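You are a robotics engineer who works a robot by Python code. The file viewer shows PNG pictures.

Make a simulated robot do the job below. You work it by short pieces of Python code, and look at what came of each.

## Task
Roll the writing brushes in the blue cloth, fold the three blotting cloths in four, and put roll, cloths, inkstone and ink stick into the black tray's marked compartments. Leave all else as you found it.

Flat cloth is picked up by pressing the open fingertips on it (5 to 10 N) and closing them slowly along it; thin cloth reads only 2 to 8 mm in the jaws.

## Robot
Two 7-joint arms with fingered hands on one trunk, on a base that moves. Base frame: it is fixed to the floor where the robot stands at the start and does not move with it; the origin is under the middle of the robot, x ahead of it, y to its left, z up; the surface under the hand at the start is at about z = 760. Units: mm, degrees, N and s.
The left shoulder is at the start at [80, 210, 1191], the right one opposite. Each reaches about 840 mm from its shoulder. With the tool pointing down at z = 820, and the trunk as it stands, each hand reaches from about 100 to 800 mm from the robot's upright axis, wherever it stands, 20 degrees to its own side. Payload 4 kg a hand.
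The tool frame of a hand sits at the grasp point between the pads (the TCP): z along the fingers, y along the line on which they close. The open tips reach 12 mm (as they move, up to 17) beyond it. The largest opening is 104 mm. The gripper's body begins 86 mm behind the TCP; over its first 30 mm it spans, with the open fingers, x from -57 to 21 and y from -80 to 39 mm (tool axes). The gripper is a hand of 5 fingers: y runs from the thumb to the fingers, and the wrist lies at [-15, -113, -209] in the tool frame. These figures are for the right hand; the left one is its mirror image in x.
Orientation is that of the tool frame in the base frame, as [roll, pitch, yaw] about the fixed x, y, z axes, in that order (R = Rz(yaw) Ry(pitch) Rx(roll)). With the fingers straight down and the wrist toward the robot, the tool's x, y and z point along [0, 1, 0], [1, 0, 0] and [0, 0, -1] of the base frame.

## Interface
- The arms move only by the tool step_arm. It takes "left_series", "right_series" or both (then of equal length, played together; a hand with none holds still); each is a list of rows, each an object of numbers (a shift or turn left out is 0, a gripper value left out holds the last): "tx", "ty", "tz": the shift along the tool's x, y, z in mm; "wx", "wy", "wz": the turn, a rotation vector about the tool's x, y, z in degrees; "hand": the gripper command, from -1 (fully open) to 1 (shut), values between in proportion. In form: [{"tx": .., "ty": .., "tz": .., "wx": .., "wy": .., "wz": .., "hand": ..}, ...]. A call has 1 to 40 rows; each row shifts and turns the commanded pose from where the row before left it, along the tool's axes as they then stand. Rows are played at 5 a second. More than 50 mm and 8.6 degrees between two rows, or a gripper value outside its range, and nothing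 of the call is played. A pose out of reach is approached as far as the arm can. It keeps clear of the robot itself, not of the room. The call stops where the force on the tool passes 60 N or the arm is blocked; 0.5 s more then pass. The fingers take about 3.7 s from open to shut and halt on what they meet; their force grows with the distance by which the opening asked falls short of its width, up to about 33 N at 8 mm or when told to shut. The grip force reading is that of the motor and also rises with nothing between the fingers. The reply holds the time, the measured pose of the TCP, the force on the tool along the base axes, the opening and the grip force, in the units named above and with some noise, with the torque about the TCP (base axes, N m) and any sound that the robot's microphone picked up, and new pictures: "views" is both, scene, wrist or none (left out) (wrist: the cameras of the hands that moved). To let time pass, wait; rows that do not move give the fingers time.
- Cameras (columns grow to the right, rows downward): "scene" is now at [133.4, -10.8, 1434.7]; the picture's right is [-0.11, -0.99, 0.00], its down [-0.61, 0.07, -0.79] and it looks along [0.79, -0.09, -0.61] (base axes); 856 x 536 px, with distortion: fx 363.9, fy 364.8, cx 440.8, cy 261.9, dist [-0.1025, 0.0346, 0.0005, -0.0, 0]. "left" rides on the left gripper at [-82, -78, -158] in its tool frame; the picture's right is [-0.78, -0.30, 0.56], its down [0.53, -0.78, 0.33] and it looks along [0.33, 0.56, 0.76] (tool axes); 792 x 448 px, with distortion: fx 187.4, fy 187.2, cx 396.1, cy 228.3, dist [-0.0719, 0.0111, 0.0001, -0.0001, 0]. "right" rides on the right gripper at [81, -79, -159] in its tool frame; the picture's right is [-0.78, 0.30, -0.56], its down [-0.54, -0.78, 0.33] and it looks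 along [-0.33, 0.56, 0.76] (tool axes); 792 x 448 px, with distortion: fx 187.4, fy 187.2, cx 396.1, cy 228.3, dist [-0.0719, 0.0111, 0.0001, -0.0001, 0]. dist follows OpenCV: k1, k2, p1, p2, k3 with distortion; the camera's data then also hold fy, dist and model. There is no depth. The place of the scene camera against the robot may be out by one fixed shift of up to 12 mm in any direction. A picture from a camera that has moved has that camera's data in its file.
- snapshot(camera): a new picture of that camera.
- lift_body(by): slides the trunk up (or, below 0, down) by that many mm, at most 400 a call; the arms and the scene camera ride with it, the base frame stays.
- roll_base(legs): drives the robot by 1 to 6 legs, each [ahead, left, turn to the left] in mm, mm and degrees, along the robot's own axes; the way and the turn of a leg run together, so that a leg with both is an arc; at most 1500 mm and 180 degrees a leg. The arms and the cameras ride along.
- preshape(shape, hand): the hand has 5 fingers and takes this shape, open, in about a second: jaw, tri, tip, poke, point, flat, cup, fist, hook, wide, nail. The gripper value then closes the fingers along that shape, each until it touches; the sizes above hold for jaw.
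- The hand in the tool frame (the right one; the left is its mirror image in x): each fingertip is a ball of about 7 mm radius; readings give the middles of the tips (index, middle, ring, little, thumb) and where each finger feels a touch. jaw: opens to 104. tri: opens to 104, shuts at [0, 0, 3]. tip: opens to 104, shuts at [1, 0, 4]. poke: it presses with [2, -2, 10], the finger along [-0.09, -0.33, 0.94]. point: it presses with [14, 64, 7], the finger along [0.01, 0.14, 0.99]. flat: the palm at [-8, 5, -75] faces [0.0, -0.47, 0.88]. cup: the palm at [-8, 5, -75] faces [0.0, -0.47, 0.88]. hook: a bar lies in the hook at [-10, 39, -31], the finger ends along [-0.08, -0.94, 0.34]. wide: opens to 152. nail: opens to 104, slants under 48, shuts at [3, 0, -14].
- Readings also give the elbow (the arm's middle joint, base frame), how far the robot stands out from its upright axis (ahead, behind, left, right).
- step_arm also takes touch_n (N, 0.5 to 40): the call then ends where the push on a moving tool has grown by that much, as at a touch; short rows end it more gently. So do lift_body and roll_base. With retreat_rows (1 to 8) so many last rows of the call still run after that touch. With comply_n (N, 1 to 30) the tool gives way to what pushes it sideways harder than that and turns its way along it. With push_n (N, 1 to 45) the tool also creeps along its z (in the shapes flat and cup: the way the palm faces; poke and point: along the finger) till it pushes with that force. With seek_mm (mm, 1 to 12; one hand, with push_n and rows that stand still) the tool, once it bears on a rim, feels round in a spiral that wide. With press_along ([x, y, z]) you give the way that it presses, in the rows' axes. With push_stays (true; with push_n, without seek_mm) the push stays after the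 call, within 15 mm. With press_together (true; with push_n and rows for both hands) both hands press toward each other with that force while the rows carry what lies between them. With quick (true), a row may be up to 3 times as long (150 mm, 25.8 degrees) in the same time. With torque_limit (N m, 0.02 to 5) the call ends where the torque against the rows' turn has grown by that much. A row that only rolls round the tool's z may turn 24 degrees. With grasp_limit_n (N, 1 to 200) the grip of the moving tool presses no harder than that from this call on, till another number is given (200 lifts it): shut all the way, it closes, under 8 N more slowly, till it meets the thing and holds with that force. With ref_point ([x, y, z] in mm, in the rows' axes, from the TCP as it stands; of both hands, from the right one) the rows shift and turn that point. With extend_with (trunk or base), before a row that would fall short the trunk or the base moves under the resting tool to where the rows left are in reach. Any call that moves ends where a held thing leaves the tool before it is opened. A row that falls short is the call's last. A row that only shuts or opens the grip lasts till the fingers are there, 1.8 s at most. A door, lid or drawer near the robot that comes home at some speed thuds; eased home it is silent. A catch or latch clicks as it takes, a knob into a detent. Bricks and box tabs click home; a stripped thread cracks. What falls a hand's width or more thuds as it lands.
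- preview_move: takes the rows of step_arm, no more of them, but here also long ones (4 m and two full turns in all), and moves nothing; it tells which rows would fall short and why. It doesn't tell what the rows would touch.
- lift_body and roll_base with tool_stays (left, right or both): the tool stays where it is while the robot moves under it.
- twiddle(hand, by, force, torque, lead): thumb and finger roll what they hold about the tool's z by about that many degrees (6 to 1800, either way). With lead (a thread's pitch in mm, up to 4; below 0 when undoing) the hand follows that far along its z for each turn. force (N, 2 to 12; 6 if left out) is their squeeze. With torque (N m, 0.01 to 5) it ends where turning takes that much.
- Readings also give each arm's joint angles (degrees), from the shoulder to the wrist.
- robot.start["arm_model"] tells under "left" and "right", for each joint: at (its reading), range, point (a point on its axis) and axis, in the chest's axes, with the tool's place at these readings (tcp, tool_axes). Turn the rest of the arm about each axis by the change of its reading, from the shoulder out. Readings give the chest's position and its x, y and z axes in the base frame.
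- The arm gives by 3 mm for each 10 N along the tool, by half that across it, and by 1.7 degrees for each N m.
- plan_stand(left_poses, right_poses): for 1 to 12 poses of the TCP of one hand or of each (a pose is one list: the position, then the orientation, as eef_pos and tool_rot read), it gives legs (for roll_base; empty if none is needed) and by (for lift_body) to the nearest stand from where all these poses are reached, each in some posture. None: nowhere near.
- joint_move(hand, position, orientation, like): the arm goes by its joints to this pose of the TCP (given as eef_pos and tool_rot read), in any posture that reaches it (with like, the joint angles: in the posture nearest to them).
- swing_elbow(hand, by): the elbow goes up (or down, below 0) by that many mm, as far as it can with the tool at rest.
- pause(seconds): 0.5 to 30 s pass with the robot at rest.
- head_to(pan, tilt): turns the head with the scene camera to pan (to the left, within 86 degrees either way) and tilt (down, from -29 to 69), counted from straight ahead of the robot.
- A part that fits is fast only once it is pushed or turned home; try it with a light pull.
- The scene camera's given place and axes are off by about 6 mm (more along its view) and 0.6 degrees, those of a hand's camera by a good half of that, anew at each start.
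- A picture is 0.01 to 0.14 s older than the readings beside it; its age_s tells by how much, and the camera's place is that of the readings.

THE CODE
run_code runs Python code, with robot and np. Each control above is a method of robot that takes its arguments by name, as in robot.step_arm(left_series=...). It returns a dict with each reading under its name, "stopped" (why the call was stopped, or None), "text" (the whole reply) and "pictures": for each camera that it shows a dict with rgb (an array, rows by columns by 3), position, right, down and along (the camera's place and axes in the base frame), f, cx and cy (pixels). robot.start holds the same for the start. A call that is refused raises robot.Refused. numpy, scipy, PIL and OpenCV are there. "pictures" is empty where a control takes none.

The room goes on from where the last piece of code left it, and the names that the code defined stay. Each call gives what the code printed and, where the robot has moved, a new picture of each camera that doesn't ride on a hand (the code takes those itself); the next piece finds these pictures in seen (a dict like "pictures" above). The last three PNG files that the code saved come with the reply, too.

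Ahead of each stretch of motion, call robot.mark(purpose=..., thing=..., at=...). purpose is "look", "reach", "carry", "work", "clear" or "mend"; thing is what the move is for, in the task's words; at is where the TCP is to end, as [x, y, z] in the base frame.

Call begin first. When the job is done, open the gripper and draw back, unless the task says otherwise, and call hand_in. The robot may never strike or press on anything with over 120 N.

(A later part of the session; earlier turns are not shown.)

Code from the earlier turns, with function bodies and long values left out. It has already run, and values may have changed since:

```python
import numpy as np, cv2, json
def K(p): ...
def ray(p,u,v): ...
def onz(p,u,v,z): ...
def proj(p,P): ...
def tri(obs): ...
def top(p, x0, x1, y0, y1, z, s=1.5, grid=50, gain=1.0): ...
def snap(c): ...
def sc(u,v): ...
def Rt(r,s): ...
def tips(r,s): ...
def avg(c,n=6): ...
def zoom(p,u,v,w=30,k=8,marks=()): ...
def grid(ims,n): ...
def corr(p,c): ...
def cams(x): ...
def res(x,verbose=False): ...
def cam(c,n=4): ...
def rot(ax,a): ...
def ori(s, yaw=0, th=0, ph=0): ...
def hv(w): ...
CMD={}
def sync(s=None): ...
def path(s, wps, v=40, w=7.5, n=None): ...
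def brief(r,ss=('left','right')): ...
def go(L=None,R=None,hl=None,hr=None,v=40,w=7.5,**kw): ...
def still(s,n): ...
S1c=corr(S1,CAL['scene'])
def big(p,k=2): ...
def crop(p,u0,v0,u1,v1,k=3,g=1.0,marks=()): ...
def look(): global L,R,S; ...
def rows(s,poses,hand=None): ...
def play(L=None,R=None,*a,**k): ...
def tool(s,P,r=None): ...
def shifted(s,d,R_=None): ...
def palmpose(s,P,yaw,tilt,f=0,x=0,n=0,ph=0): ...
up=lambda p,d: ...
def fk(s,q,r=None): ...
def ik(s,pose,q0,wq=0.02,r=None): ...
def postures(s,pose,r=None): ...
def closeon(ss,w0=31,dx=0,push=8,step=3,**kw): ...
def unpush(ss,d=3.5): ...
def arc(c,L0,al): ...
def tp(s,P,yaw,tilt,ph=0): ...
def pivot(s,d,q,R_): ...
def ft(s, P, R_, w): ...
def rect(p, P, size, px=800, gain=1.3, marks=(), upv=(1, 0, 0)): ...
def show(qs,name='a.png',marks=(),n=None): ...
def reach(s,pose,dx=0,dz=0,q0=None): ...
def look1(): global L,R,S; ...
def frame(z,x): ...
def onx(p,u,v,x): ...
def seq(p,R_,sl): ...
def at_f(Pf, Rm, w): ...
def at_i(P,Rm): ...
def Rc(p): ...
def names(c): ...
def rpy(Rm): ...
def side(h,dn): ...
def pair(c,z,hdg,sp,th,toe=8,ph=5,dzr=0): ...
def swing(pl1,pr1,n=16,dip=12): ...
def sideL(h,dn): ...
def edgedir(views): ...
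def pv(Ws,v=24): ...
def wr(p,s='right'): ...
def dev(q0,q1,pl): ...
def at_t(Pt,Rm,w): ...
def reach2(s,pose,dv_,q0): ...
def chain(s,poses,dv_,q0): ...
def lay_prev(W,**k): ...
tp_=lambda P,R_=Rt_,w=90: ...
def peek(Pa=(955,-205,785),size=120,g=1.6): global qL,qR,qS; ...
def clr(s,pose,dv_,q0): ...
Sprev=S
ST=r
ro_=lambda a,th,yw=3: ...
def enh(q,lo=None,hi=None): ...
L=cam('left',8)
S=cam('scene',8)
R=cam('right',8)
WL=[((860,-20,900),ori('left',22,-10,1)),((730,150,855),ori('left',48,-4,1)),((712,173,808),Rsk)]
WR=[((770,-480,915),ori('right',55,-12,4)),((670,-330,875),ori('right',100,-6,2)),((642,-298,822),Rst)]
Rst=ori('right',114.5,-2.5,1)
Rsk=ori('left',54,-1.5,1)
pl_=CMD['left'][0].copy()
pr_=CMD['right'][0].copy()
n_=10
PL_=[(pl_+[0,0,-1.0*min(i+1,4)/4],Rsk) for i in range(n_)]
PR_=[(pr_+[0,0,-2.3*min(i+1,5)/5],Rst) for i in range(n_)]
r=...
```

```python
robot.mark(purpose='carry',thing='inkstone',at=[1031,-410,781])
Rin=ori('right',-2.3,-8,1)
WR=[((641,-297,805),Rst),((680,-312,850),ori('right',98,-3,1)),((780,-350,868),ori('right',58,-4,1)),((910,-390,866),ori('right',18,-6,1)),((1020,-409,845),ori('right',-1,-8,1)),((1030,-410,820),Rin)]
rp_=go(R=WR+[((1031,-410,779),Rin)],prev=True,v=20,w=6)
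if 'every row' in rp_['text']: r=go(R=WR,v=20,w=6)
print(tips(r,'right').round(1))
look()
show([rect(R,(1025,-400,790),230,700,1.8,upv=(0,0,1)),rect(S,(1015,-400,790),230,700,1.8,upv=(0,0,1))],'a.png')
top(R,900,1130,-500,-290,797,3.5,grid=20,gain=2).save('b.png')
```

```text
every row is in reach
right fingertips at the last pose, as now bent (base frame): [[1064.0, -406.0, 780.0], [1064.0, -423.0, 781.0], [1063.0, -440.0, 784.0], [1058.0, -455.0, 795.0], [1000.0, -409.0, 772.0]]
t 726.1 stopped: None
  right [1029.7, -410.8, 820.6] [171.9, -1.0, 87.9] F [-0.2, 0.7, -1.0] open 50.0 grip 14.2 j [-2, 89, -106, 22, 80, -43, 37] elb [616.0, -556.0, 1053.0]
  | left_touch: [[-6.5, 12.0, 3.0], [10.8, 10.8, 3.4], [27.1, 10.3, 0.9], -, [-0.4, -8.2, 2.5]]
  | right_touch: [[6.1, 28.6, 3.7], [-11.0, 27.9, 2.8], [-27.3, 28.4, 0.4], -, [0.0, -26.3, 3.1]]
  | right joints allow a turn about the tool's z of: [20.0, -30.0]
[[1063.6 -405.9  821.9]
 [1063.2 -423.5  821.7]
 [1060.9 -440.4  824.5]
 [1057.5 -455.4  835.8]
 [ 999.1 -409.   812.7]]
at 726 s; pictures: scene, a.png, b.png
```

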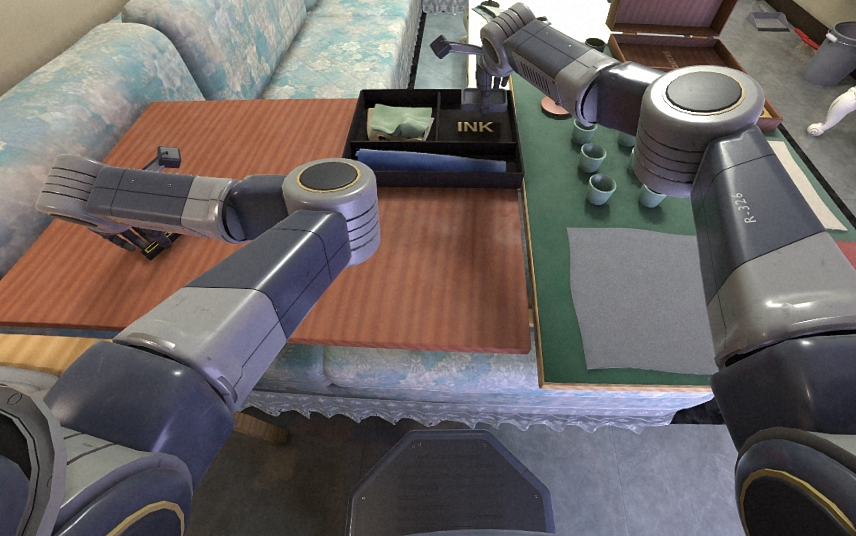

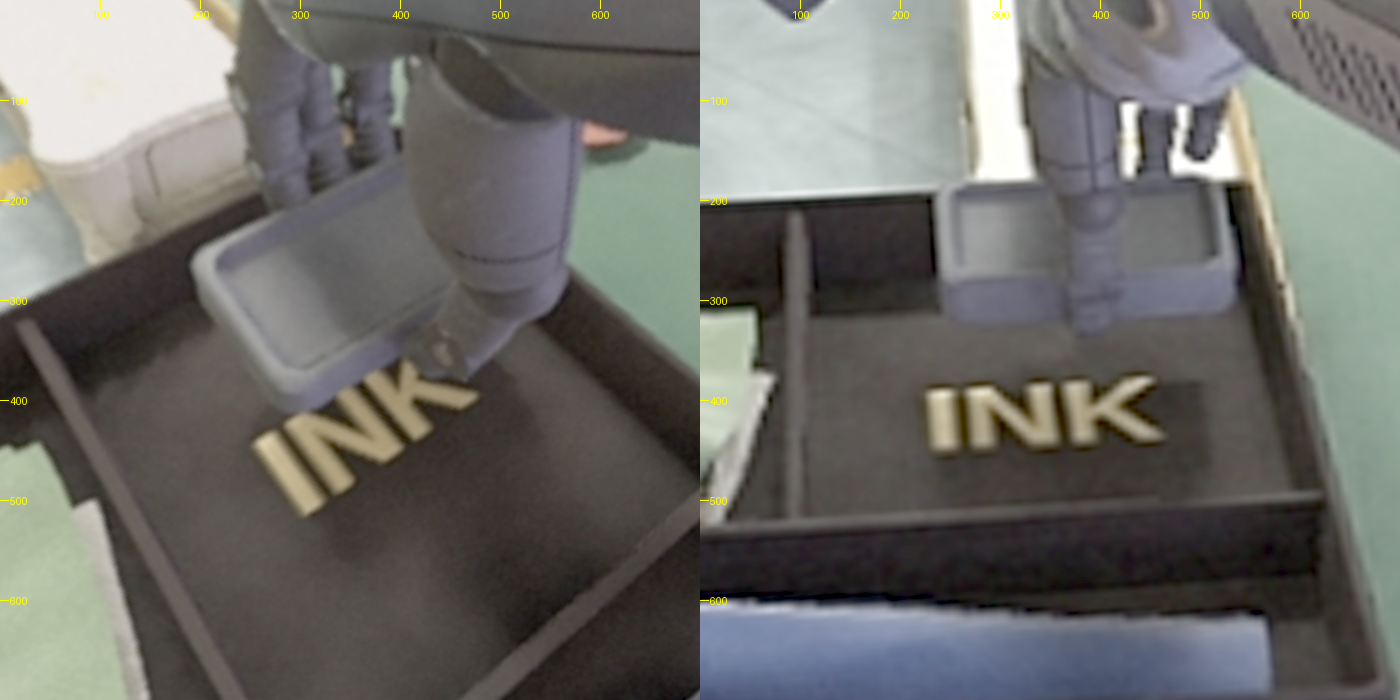

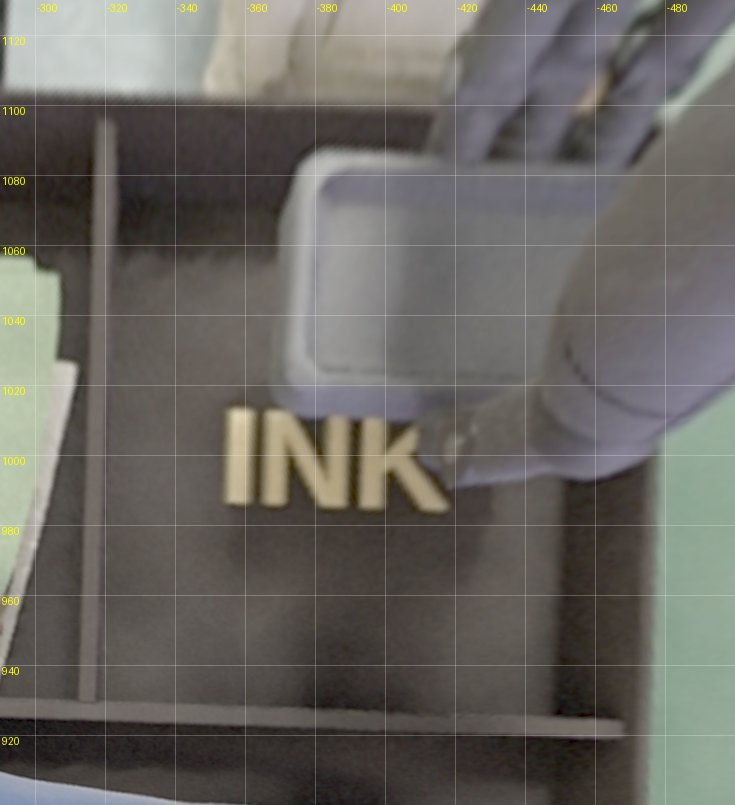

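```python
WR=[((1031,-405,795),Rin),((1031,-404,785),Rin),((1031,-404,778),Rin)]
r=go(R=WR,v=6,w=3,touch_n=5)
print(tips(r,'right').round(1))
look()
show([rect(R,(1025,-400,780),200,700,1.8,upv=(0,0,1)),rect(S,(1015,-400,780),230,700,1.8,upv=(0,0,1))],'a.png')
```

```text
t 728.9 stopped: stopped in row 9 (right hand): the force on the tool changed by as much as was asked; the commanded pose now lies on the row's line, as far along as the tool got
  right [1030.9, -404.6, 781.4] [172.0, -1.0, 87.9] F [0.4, 0.7, 1.3] open 49.6 grip 13.8 j [-5, 84, -104, 16, 79, -40, 35] elb [615.0, -538.0, 1027.0]
  | left_touch: [[-6.4, 11.5, 3.8], [12.0, 11.7, 2.5], [26.7, 10.2, 0.1], -, [0.1, -9.1, 1.5]]
  | right_touch: [[5.7, 28.0, 3.6], [-11.5, 27.9, 4.3], [-27.8, 28.6, 0.3], -, [0.3, -26.9, 3.9]]
  | right joints allow a turn about the tool's z of: [10.0, -20.0]
  | stopped in row 9 (right hand): the force on the tool changed by as much as was asked; the commanded pose now lies on the row's line, as far along as the tool got
[[1064.8 -399.7  782.6]
 [1063.6 -416.8  781.6]
 [1062.7 -434.   783.7]
 [1058.7 -449.2  796.6]
 [1000.2 -402.8  773.6]]
at 729 s; pictures: scene, a.png
```

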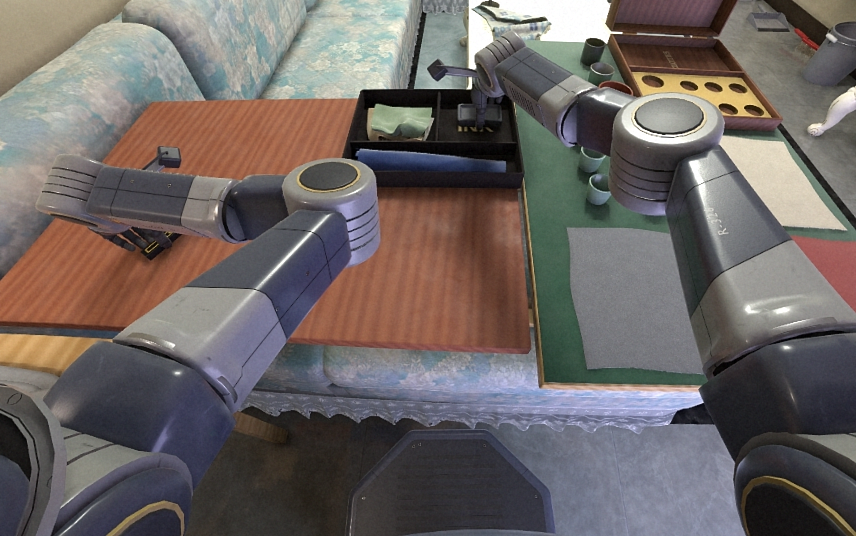

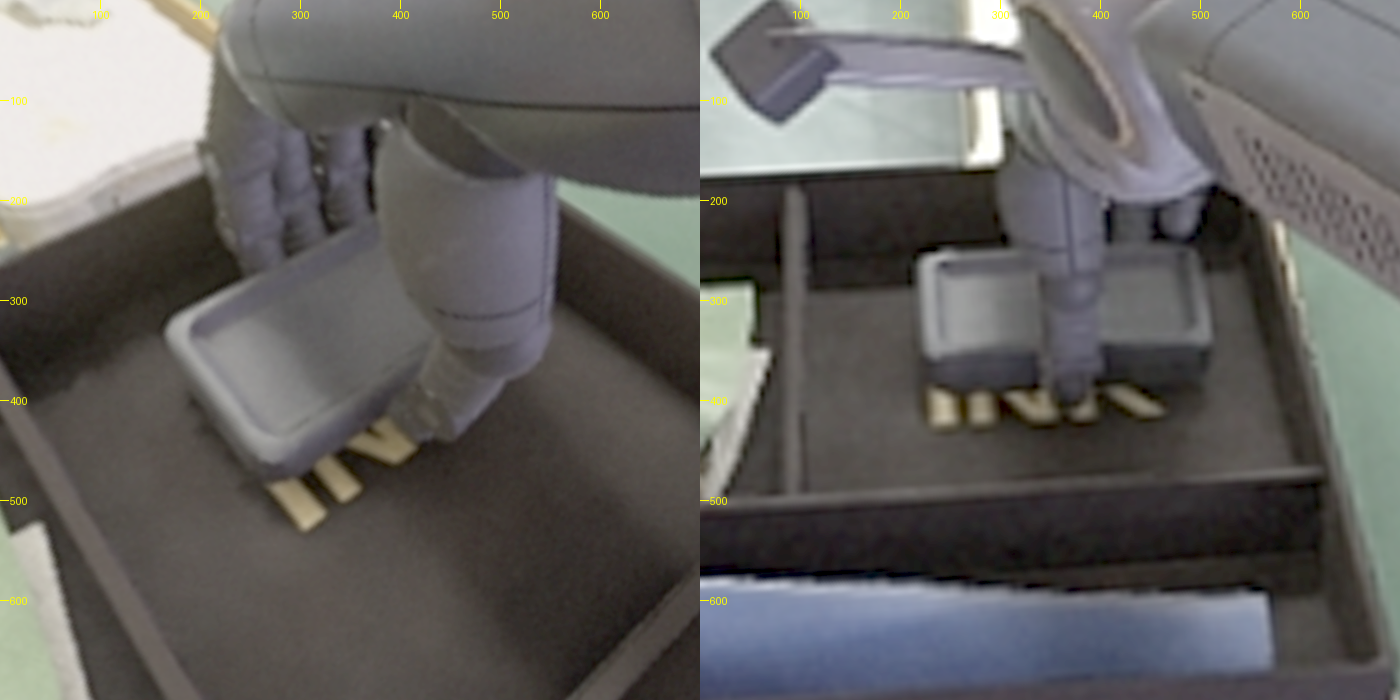

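```python
robot.mark(purpose='clear',thing='inkstone',at=[700,-560,925])
sync('right');p0=CMD['right'][0].copy();R_=CMD['right'][1]
P_=[(p0+d_,R_) for d_ in np.array([[0,0,0],[0,0,0.3],[0,0,0.8],[-0.5,0,2],[-1,0,8],[-1,0,20],[-2,0,38],[-5,-1,56]])]
r=play(None,P_,None,[hv(w) for w in [50,54,58,61,62,62,62,62]])
robot.mark(purpose='carry',thing='ink stick',at=[971,-385,781])
Rsi=ori('left',-12,-3,1)
WR=[((970,-430,885),ori('right',2,-10,2)),((820,-520,925),ori('right',12,-14,4)),((720,-555,925),ori('right',20,-15,5)),((700,-560,925),ori('right',20,-15,5))]
WL=[((714,172,800),Rsk),((750,125,855),ori('left',40,-2,1)),((850,-110,880),ori('left',8,-3,1)),((950,-340,870),ori('left',-9,-3,1)),((971,-385,825),Rsi)]
q=chain('left',WL+[((971,-385,779),Rsi)],[0,0,0],ST['left_joint angles']);q=chain('right',WR,[0,0,0],ST['right_joint angles'])
n_=max(len(path('left',WL,22,6)),len(path('right',WR,22,6)))
PL_=path('left',WL,22,6,n_);PR_=path('right',WR,22,6,int(n_*0.55));PR_=PR_+[PR_[-1]]*(n_-len(PR_))
print(n_,min(np.linalg.norm(a+Ra_@np.array([-82,-78,-158])-b-Rb__@np.array([81,-79,-159])) for (a,Ra_),(b,Rb__) in zip(PL_,PR_)).round())
rp_=play(PL_,PR_,prev=True)
look()
show([rect(R,(1025,-400,780),200,700,1.8,upv=(0,0,1)),rect(S,(1015,-400,780),230,700,1.8,upv=(0,0,1))],'a.png')
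```

```text
t 731.4 stopped: None
  right [1025.8, -405.2, 837.0] [171.9, -1.0, 87.9] F [1.3, -0.2, 0.4] open 61.2 grip 0.0 j [-1, 91, -103, 24, 77, -46, 38] elb [615.0, -559.0, 1059.0]
  | left_touch: [[-7.6, 10.6, 2.5], [11.6, 10.7, 2.6], [27.0, 10.2, -0.6], -, [-0.7, -8.2, 1.7]]
  | right joints allow a turn about the tool's z of: [20.0, -30.0]
[714, 172, 800] ([-13, 78, 88, 94, -58, -59, -31], 0.0, [596, -211, 985])
[750, 125, 855] ([-17, 84, 82, 94, -60, -67, -39], 0.0, [595, -232, 1017])
[850, -110, 880] ([-40, 86, 79, 86, -59, -70, -39], 0.0, [532, -332, 1024])
[950, -340, 870] ([-40, 86, 73, 43, -66, -59, -12], 0.0, [535, -330, 1025])
[971, -385, 825] ([-33, 84, 71, 23, -68, -52, -1], 0.0, [555, -302, 1013])
[971, -385, 779] ([-32, 80, 71, 20, -68, -47, 0], 0.0, [556, -295, 991])
[970, -430, 885] ([17, 99, -103, 55, 73, -47, 49], 0.0, [593, -649, 1103])
[820, -520, 925] ([56, 105, -93, 99, 73, -41, 46], 0.0, [461, -796, 1130])
[720, -555, 925] ([80, 101, -86, 116, 86, -38, 26], 0.0, [351, -839, 1105])
[700, -560, 925] ([84, 101, -85, 120, 87, -38, 25], 0.0, [328, -840, 1105])
39 319.0
every row is in reach
left fingertips at the last pose, as now bent (base frame): [[985.0, -393.0, 823.0], [989.0, -377.0, 821.0], [992.0, -360.0, 825.0], [994.0, -345.0, 837.0], [957.0, -381.0, 822.0]]
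right fingertips at the last pose, as now bent (base frame): [[733.0, -540.0, 930.0], [739.0, -556.0, 929.0], [744.0, -572.0, 931.0], [750.0, -587.0, 942.0], [665.0, -571.0, 911.0]]
at 731 s; pictures: scene, a.png
```

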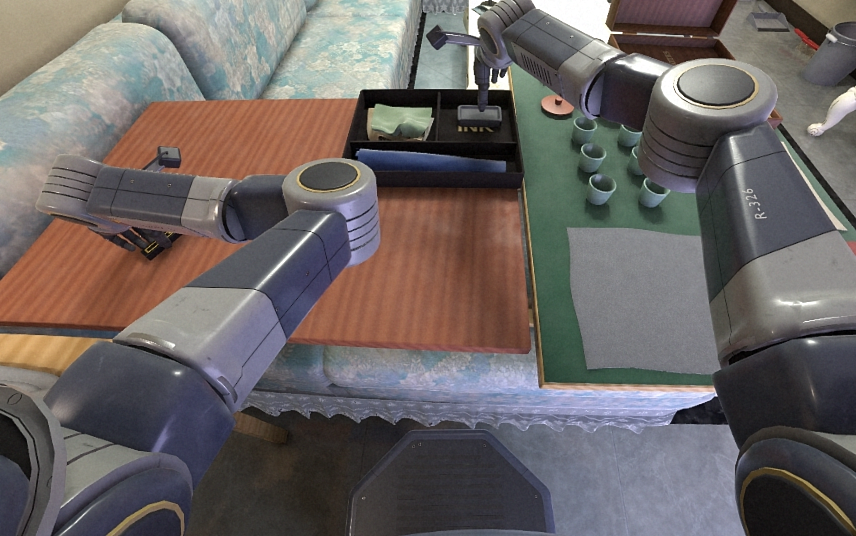

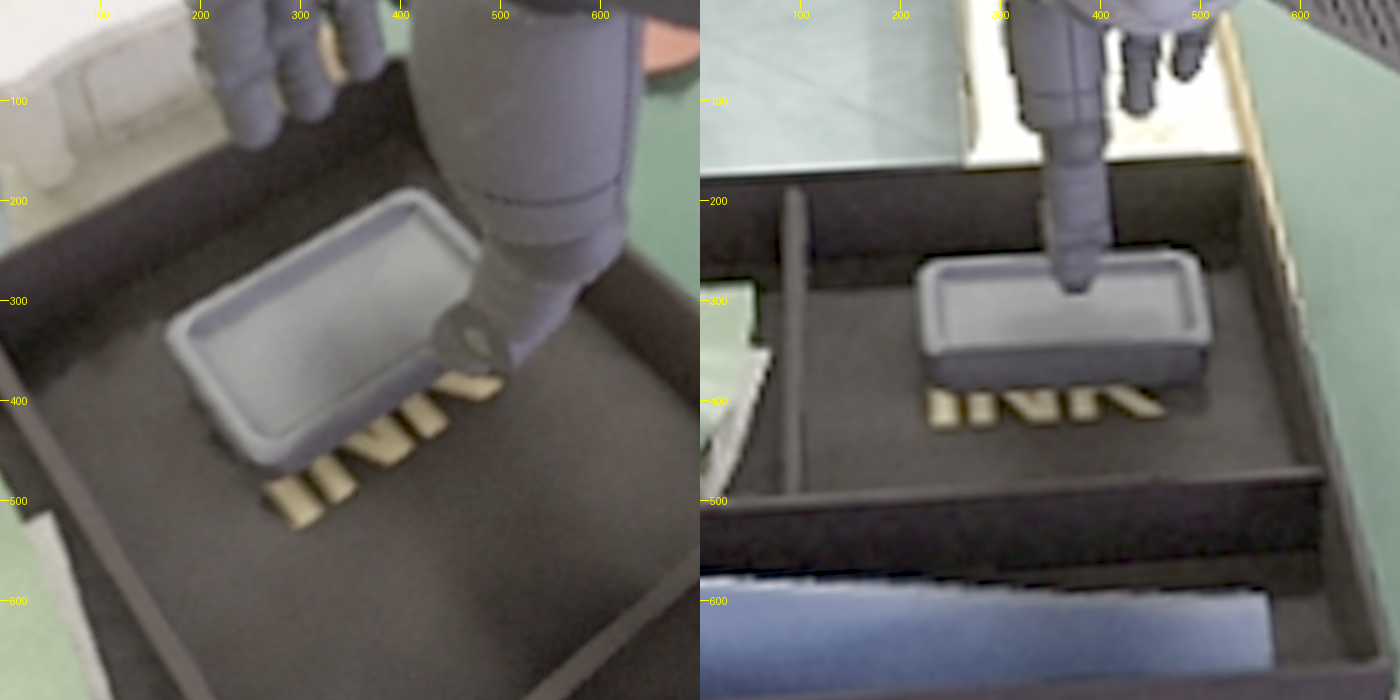

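```python
Rsi=ori('left',-6,-2.5,1)
WL=[((714,172,800),Rsk),((750,125,855),ori('left',40,-2,1)),((850,-110,880),ori('left',10,-3,1)),((950,-340,868),ori('left',-4,-3,1)),((968,-384,822),Rsi)]
n_=36
PL_=path('left',WL,22,6,n_);PR_=path('right',WR,22,6,20);PR_=PR_+[PR_[-1]]*(n_-len(PR_))
r=play(PL_,PR_)
print(tips(r,'left').round(1))
look()
show([rect(L,(975,-385,790),200,700,1.8,upv=(0,0,1)),rect(R,(975,-385,790),230,700,1.8,upv=(0,0,1))],'a.png')
top(L,900,1130,-500,-290,785,3.5,grid=20,gain=2).save('b.png')
```

```text
t 739.7 stopped: None
  left [966.8, -383.5, 821.6] [177.1, 1.0, 84.2] F [1.3, 0.2, 0.7] open 19.2 grip 13.8 j [-36, 83, 70, 27, -72, -52, 6] elb [545.0, -313.0, 1007.0]
  right [700.0, -559.1, 923.7] [164.8, -4.8, 111.3] F [1.6, -0.2, 2.3] open 61.2 grip 0.1 j [84, 97, -83, 120, 84, -42, 25] elb [329.0, -843.0, 1084.0]
  | left_touch: [[-6.0, 11.7, 3.1], [11.2, 10.9, 3.7], [27.9, 10.0, 0.3], -, [-0.6, -8.9, 2.3]]
  | left joints allow a turn about the tool's z of: [40.0, -20.0]
  | right joints allow a turn about the tool's z of: [20.0, -160.0]
[[ 981.9 -391.4  819.2]
 [ 984.6 -373.5  818.3]
 [ 984.5 -357.   821.6]
 [ 985.7 -342.8  833.4]
 [ 953.2 -381.4  819.1]]
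at 740 s; pictures: scene, a.png, b.png
```

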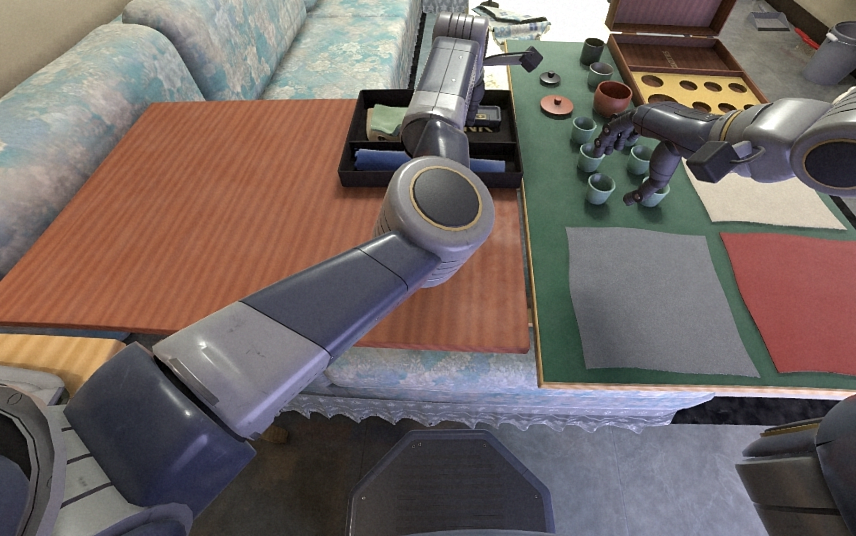

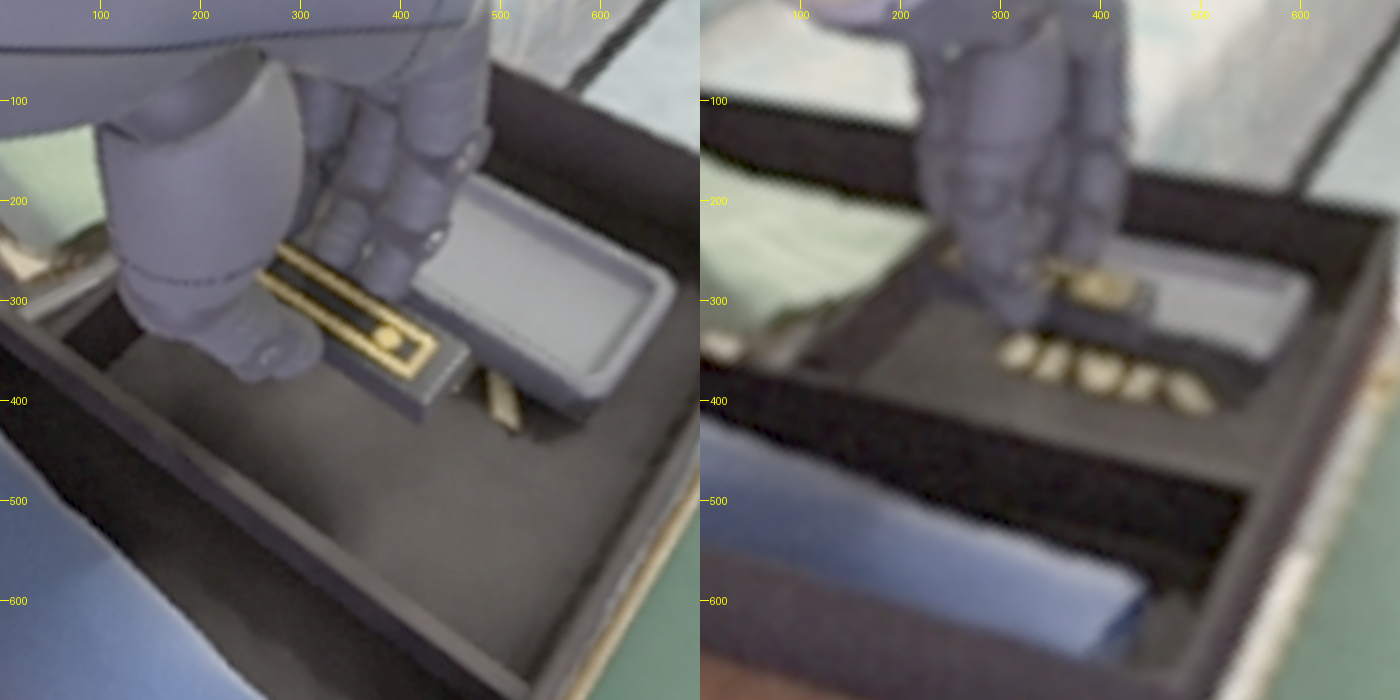

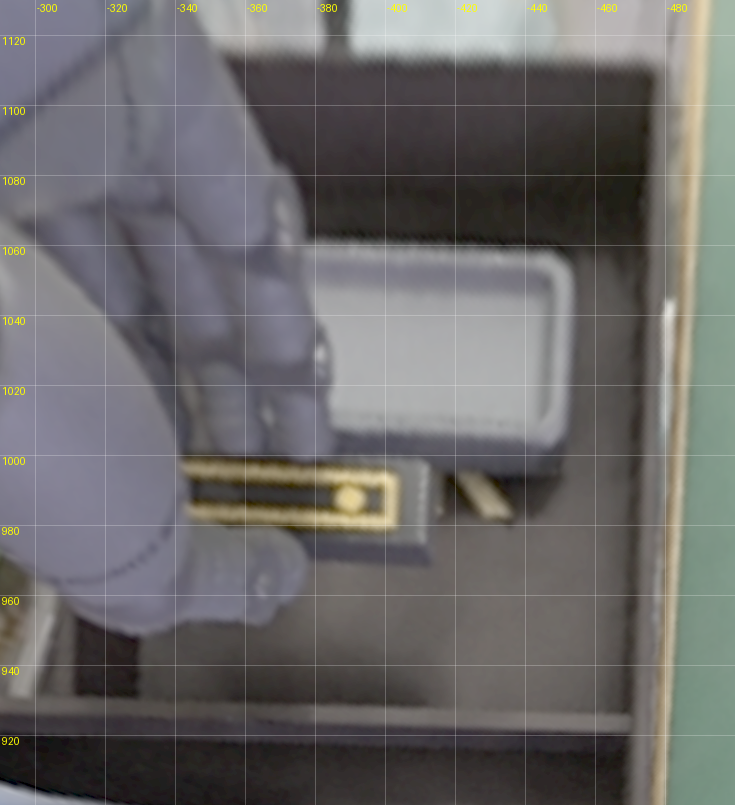

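```python
r=go(L=[((969,-386,797),Rsi),((969,-386,784),Rsi),((969,-386,775.5),Rsi)],v=6,w=3,touch_n=5)
print(tips(r,'left').round(1))
look()
show([rect(L,(975,-390,775),170,700,1.8,upv=(0,0,1)),rect(R,(975,-385,780),230,700,1.8,upv=(0,0,1))],'a.png')
```

```text
t 742.6 stopped: stopped in row 10 (left hand): the force on the tool changed by as much as was asked; the commanded pose now lies on the row's line, as far along as the tool got
  left [969.0, -384.8, 778.3] [177.1, 1.0, 84.2] F [0.4, 1.1, 0.5] open 19.4 grip 14.2 j [-34, 79, 68, 22, -71, -48, 10] elb [549.0, -302.0, 987.0]
  | left_touch: [[-6.2, 10.7, 3.0], [10.7, 10.2, 3.1], [26.6, 9.9, -0.6], -, [0.7, -8.3, 1.7]]
  | left joints allow a turn about the tool's z of: [30.0, -20.0]
  | stopped in row 10 (left hand): the force on the tool changed by as much as was asked; the commanded pose now lies on the row's line, as far along as the tool got
[[ 984.1 -392.7  775.9]
 [ 985.8 -375.8  776.5]
 [ 986.7 -358.3  778.3]
 [ 987.9 -344.1  790.1]
 [ 955.4 -382.7  775.8]]
at 743 s; pictures: scene, a.png
```

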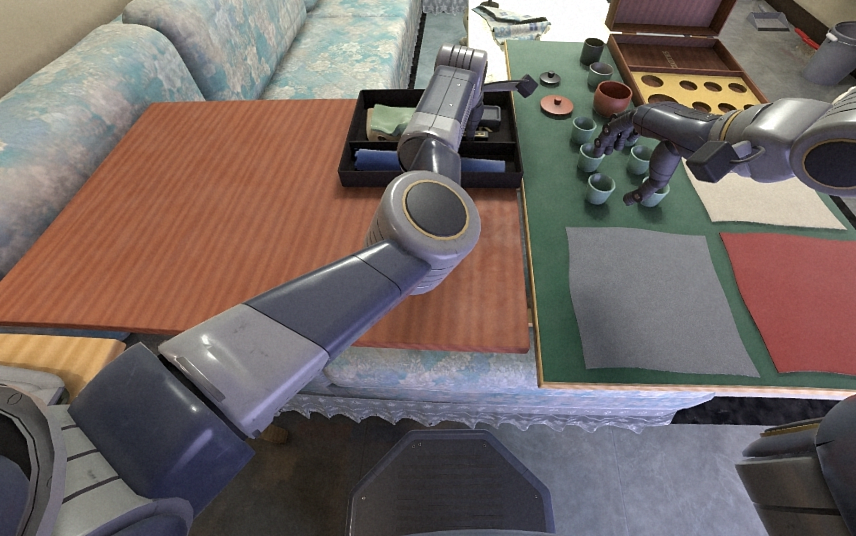

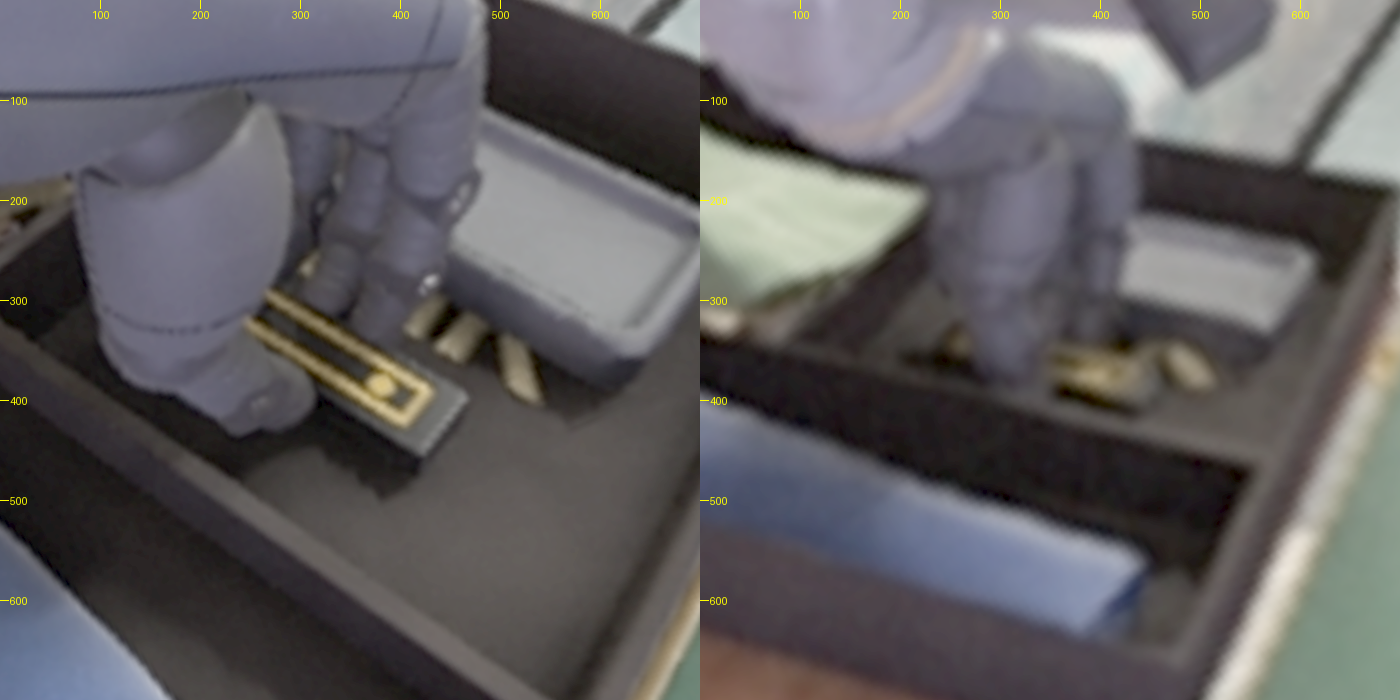

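```python
robot.mark(purpose='clear',thing='ink stick',at=[750,-20,930])
sync('left');p0=CMD['left'][0].copy();R_=CMD['left'][1]
P_=[(p0+d_,R_) for d_ in np.array([[0,0,0],[0,0,0.3],[0,0,1],[0,0,4],[0,0,12],[0,0,26],[-1,1,44],[-4,4,62]])]
r=play(P_,None,[hv(w) for w in [21,25,28,29,29,29,32,38]])
L1_=cam('left',6)
WL=[((930,-320,895),ori('left',-6,-8,1)),((830,-130,925),ori('left',-8,-14,2)),((760,-20,935),ori('left',-10,-18,3))]
q=chain('left',WL,[0,0,0],ST['left_joint angles'])
PL_=path('left',WL,26,6);n_=len(PL_)
rp_=play(PL_,None,prev=True)
if 'every row' in rp_['text']:
    r=play(PL_,still('right',n_),[hv(w) for w in np.linspace(44,104,n_)],[hv(w) for w in np.linspace(64,104,n_)])
L=cam('left',8);S=cam('scene',8);R=cam('right',8)
show([rect(S,(970,-305,785),400,900,1.6),rect(L,(970,-305,785),400,900,1.6,upv=(0,0,1))],'a.png')
show([rect(L1_,(1000,-395,775),220,700,1.8)],'b.png')
```

```text
t 745.1 stopped: None
  left [964.2, -381.5, 839.4] [177.1, 1.0, 84.2] F [0.7, 1.0, -0.3] open 37.2 grip 0.0 j [-36, 84, 68, 29, -69, -55, 5] elb [543.0, -316.0, 1010.0]
  | left joints allow a turn about the tool's z of: [40.0, -30.0]
[930, -320, 895] ([-46, 83, 69, 59, -60, -61, -17], 0.0, [508, -353, 1009])
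[830, -130, 925] ([-40, 82, 72, 98, -38, -84, -58], 0.0, [530, -331, 1001])
[760, -20, 935] ([-21, 84, 75, 107, -31, -105, -77], 0.0, [585, -254, 1016])
every row is in reach
left fingertips at the last pose, as now bent (base frame): [[786.0, -30.0, 941.0], [789.0, -14.0, 940.0], [791.0, 3.0, 943.0], [793.0, 19.0, 954.0], [737.0, -14.0, 925.0]]
t 750.5 stopped: None
  left [762.0, -20.1, 936.2] [162.3, 2.7, 78.8] F [2.0, -1.1, 0.2] open 102.0 grip 0.2 j [-23, 91, 80, 106, -38, -101, -82] elb [583.0, -260.0, 1051.0]
  right [699.9, -558.9, 923.8] [164.8, -4.8, 111.3] F [1.6, 0.7, 2.3] open 103.2 grip 0.1 j [84, 97, -83, 120, 85, -42, 25] elb [329.0, -843.0, 1084.0]
  | left joints allow a turn about the tool's z of: [80.0, -200.0]
  | right joints allow a turn about the tool's z of: [20.0, -160.0]
at 750 s; pictures: scene, a.png, b.png
```

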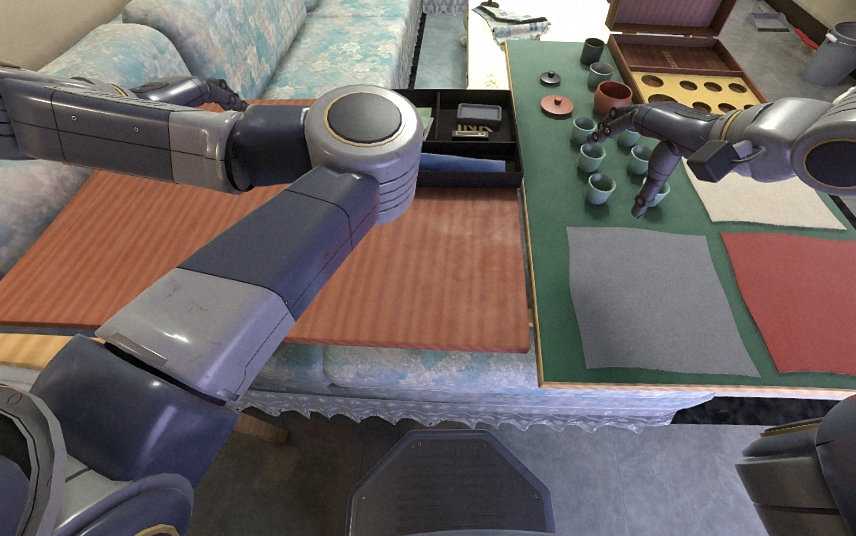

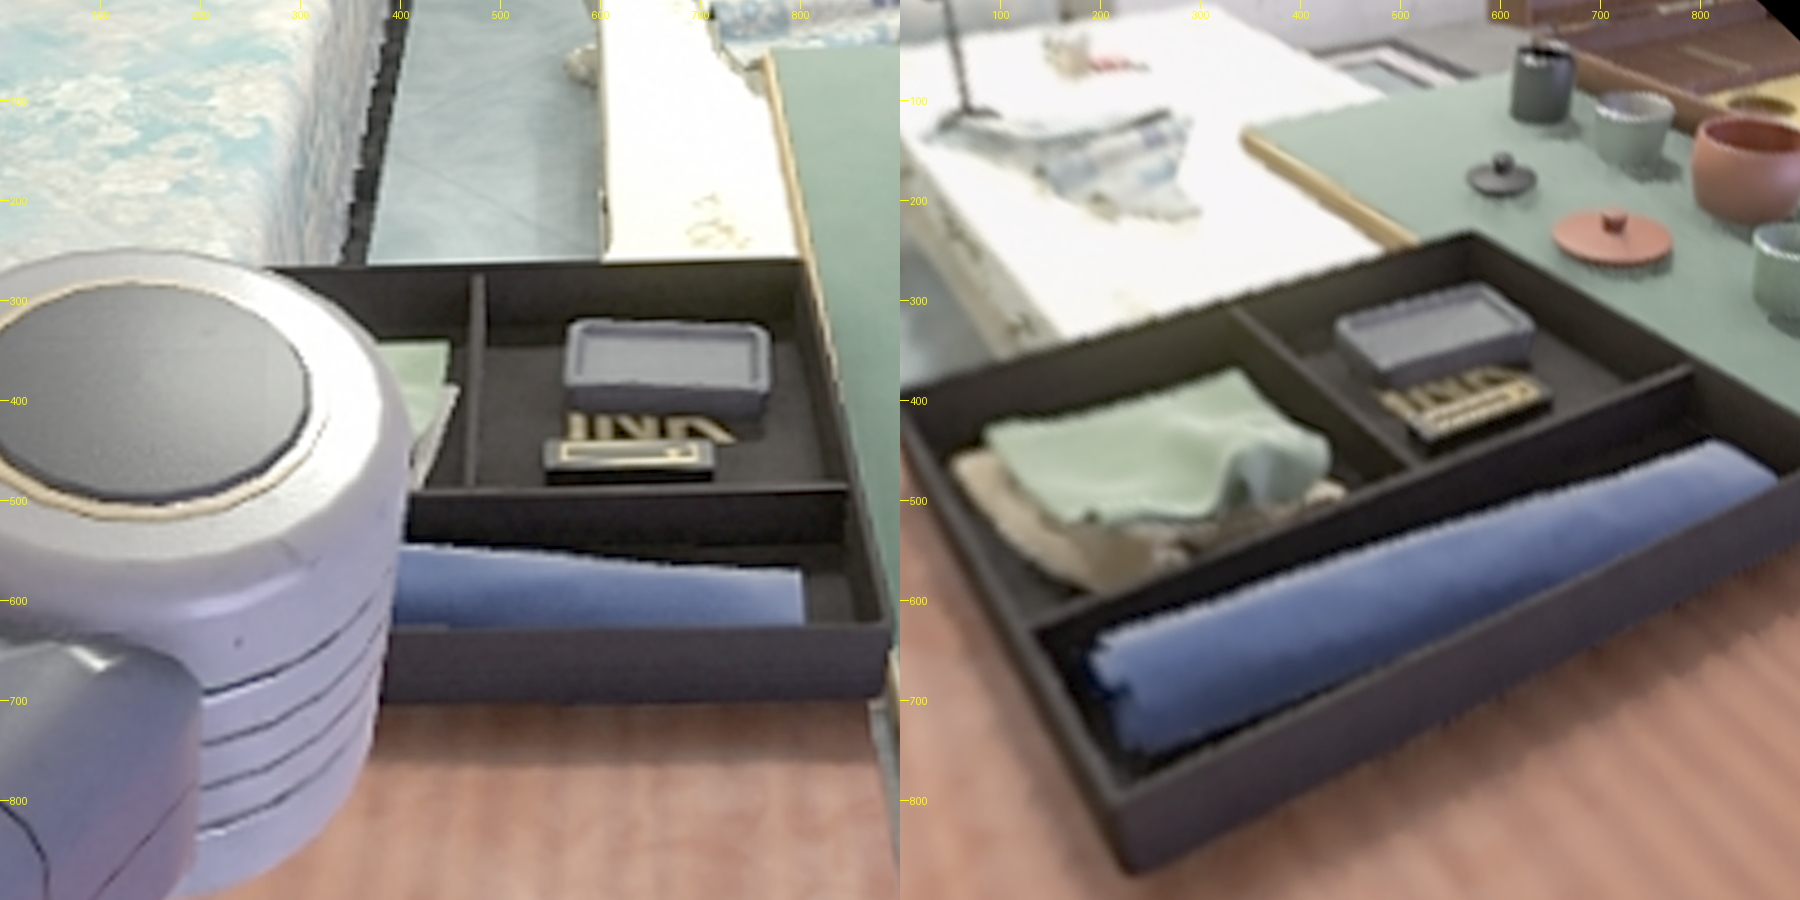

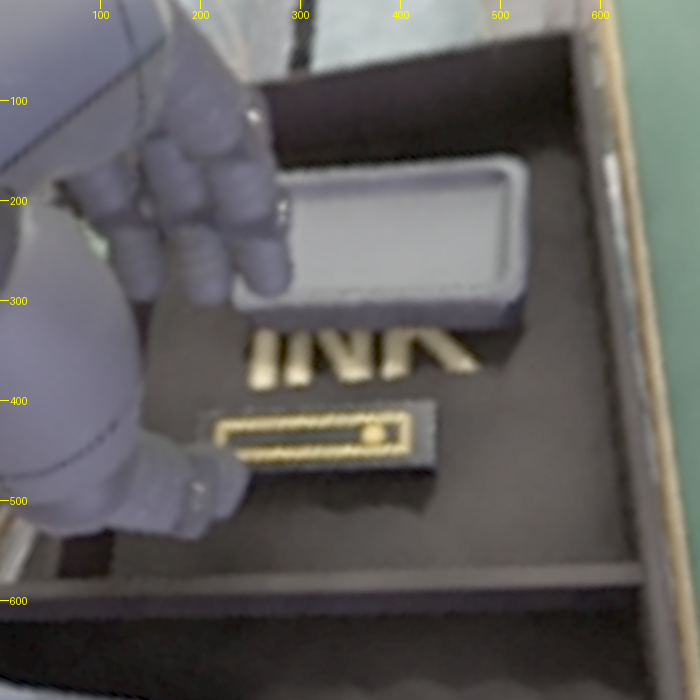

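```python
grid([top(S1c,450,1400,-1100,-100,775,0.8,grid=100,gain=1.2),top(S,450,1400,-1100,-100,775,0.8,grid=100,gain=1.2)],2).save('a.png')
grid([top(S1c,350,620,100,420,800,2.2,grid=50,gain=1.2),top(Sprev,350,620,100,420,800,2.2,grid=50,gain=1.2),top(S,350,620,100,420,800,2.2,grid=50,gain=1.2)],3).save('b.png')
show([rect(L,(1005,-232,790),200,800,1.5,upv=(0,0,1)),rect(R,(1005,-232,790),200,800,1.5,upv=(0,0,1))],'c.png')
```

```text
at 750 s; pictures: a.png, c.png
```

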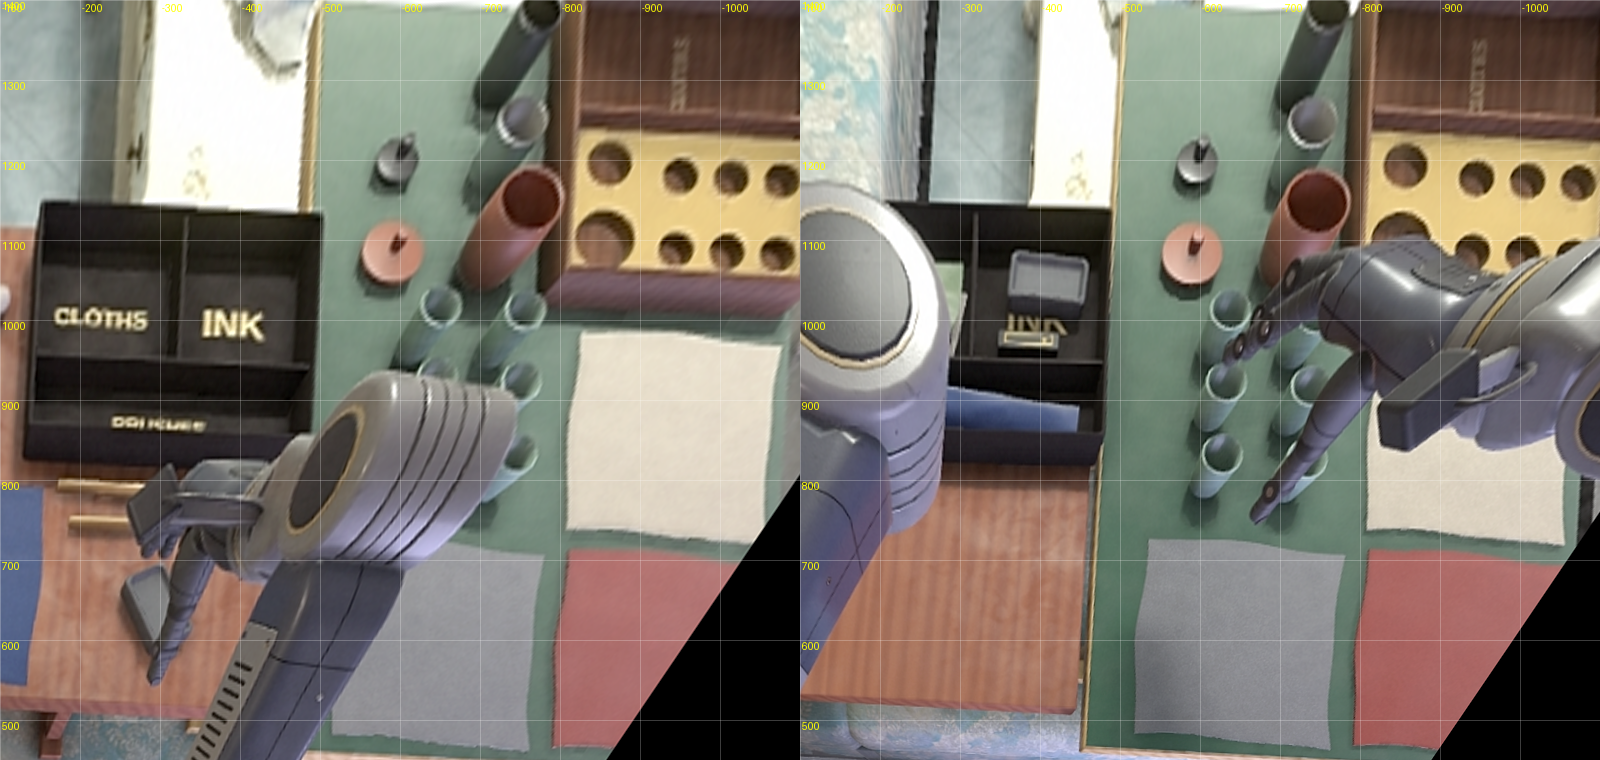

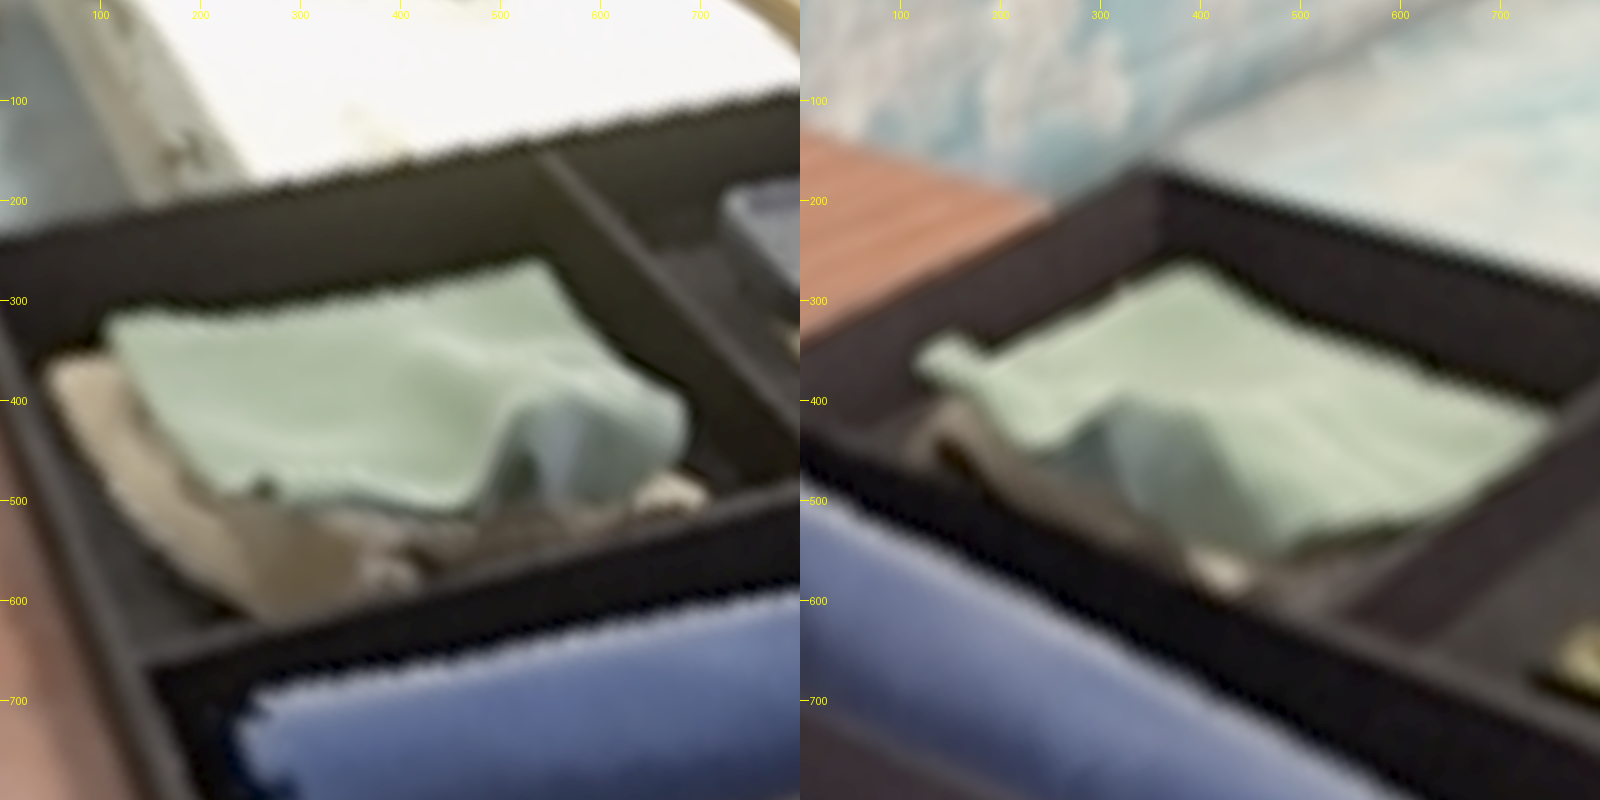

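```python
grid([top(S1c,350,620,100,420,800,2.0,grid=50,gain=1.2),top(Sprev,350,620,100,420,800,2.0,grid=50,gain=1.2),top(S,350,620,100,420,800,2.0,grid=50,gain=1.2)],3).save('garment.png')
```

```text
at 750 s; pictures: garment.png
```

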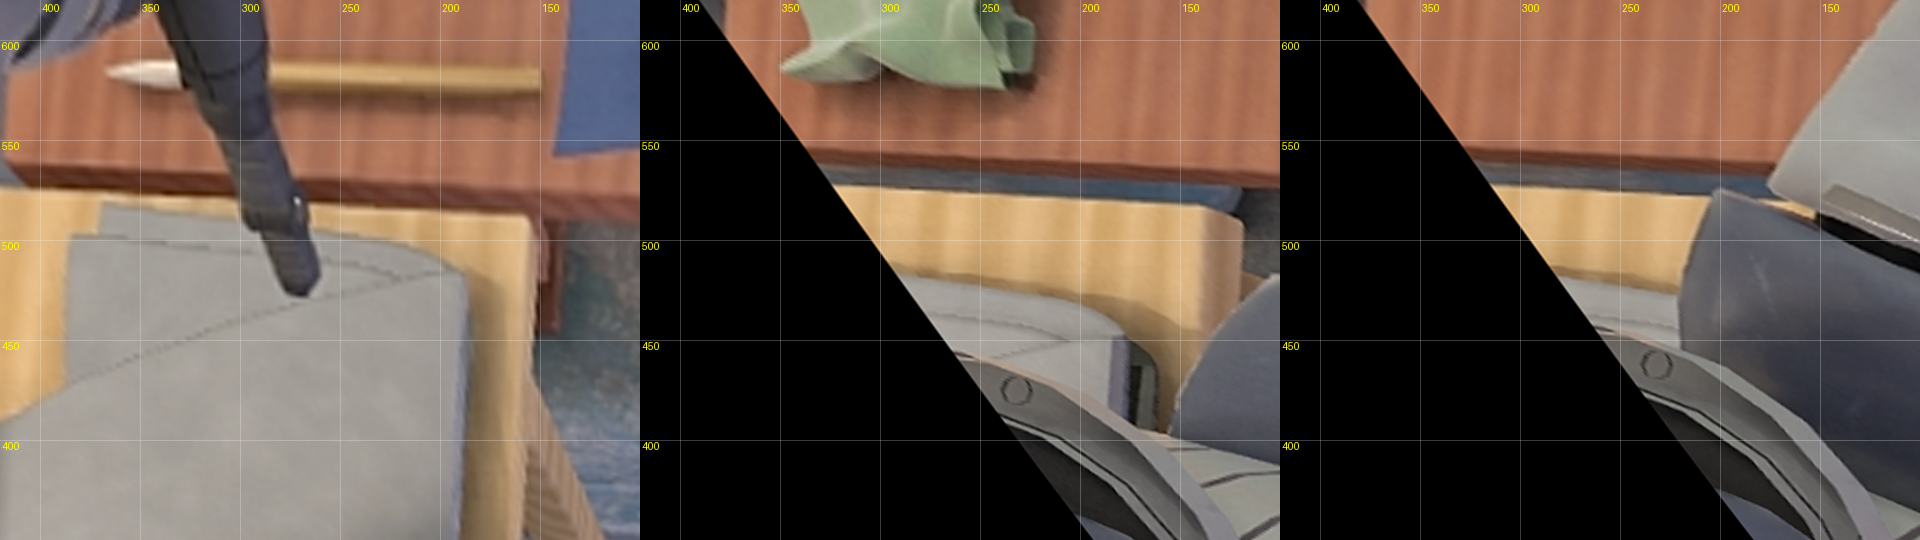

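Request:
hand_in()

```text
Handed in.
```

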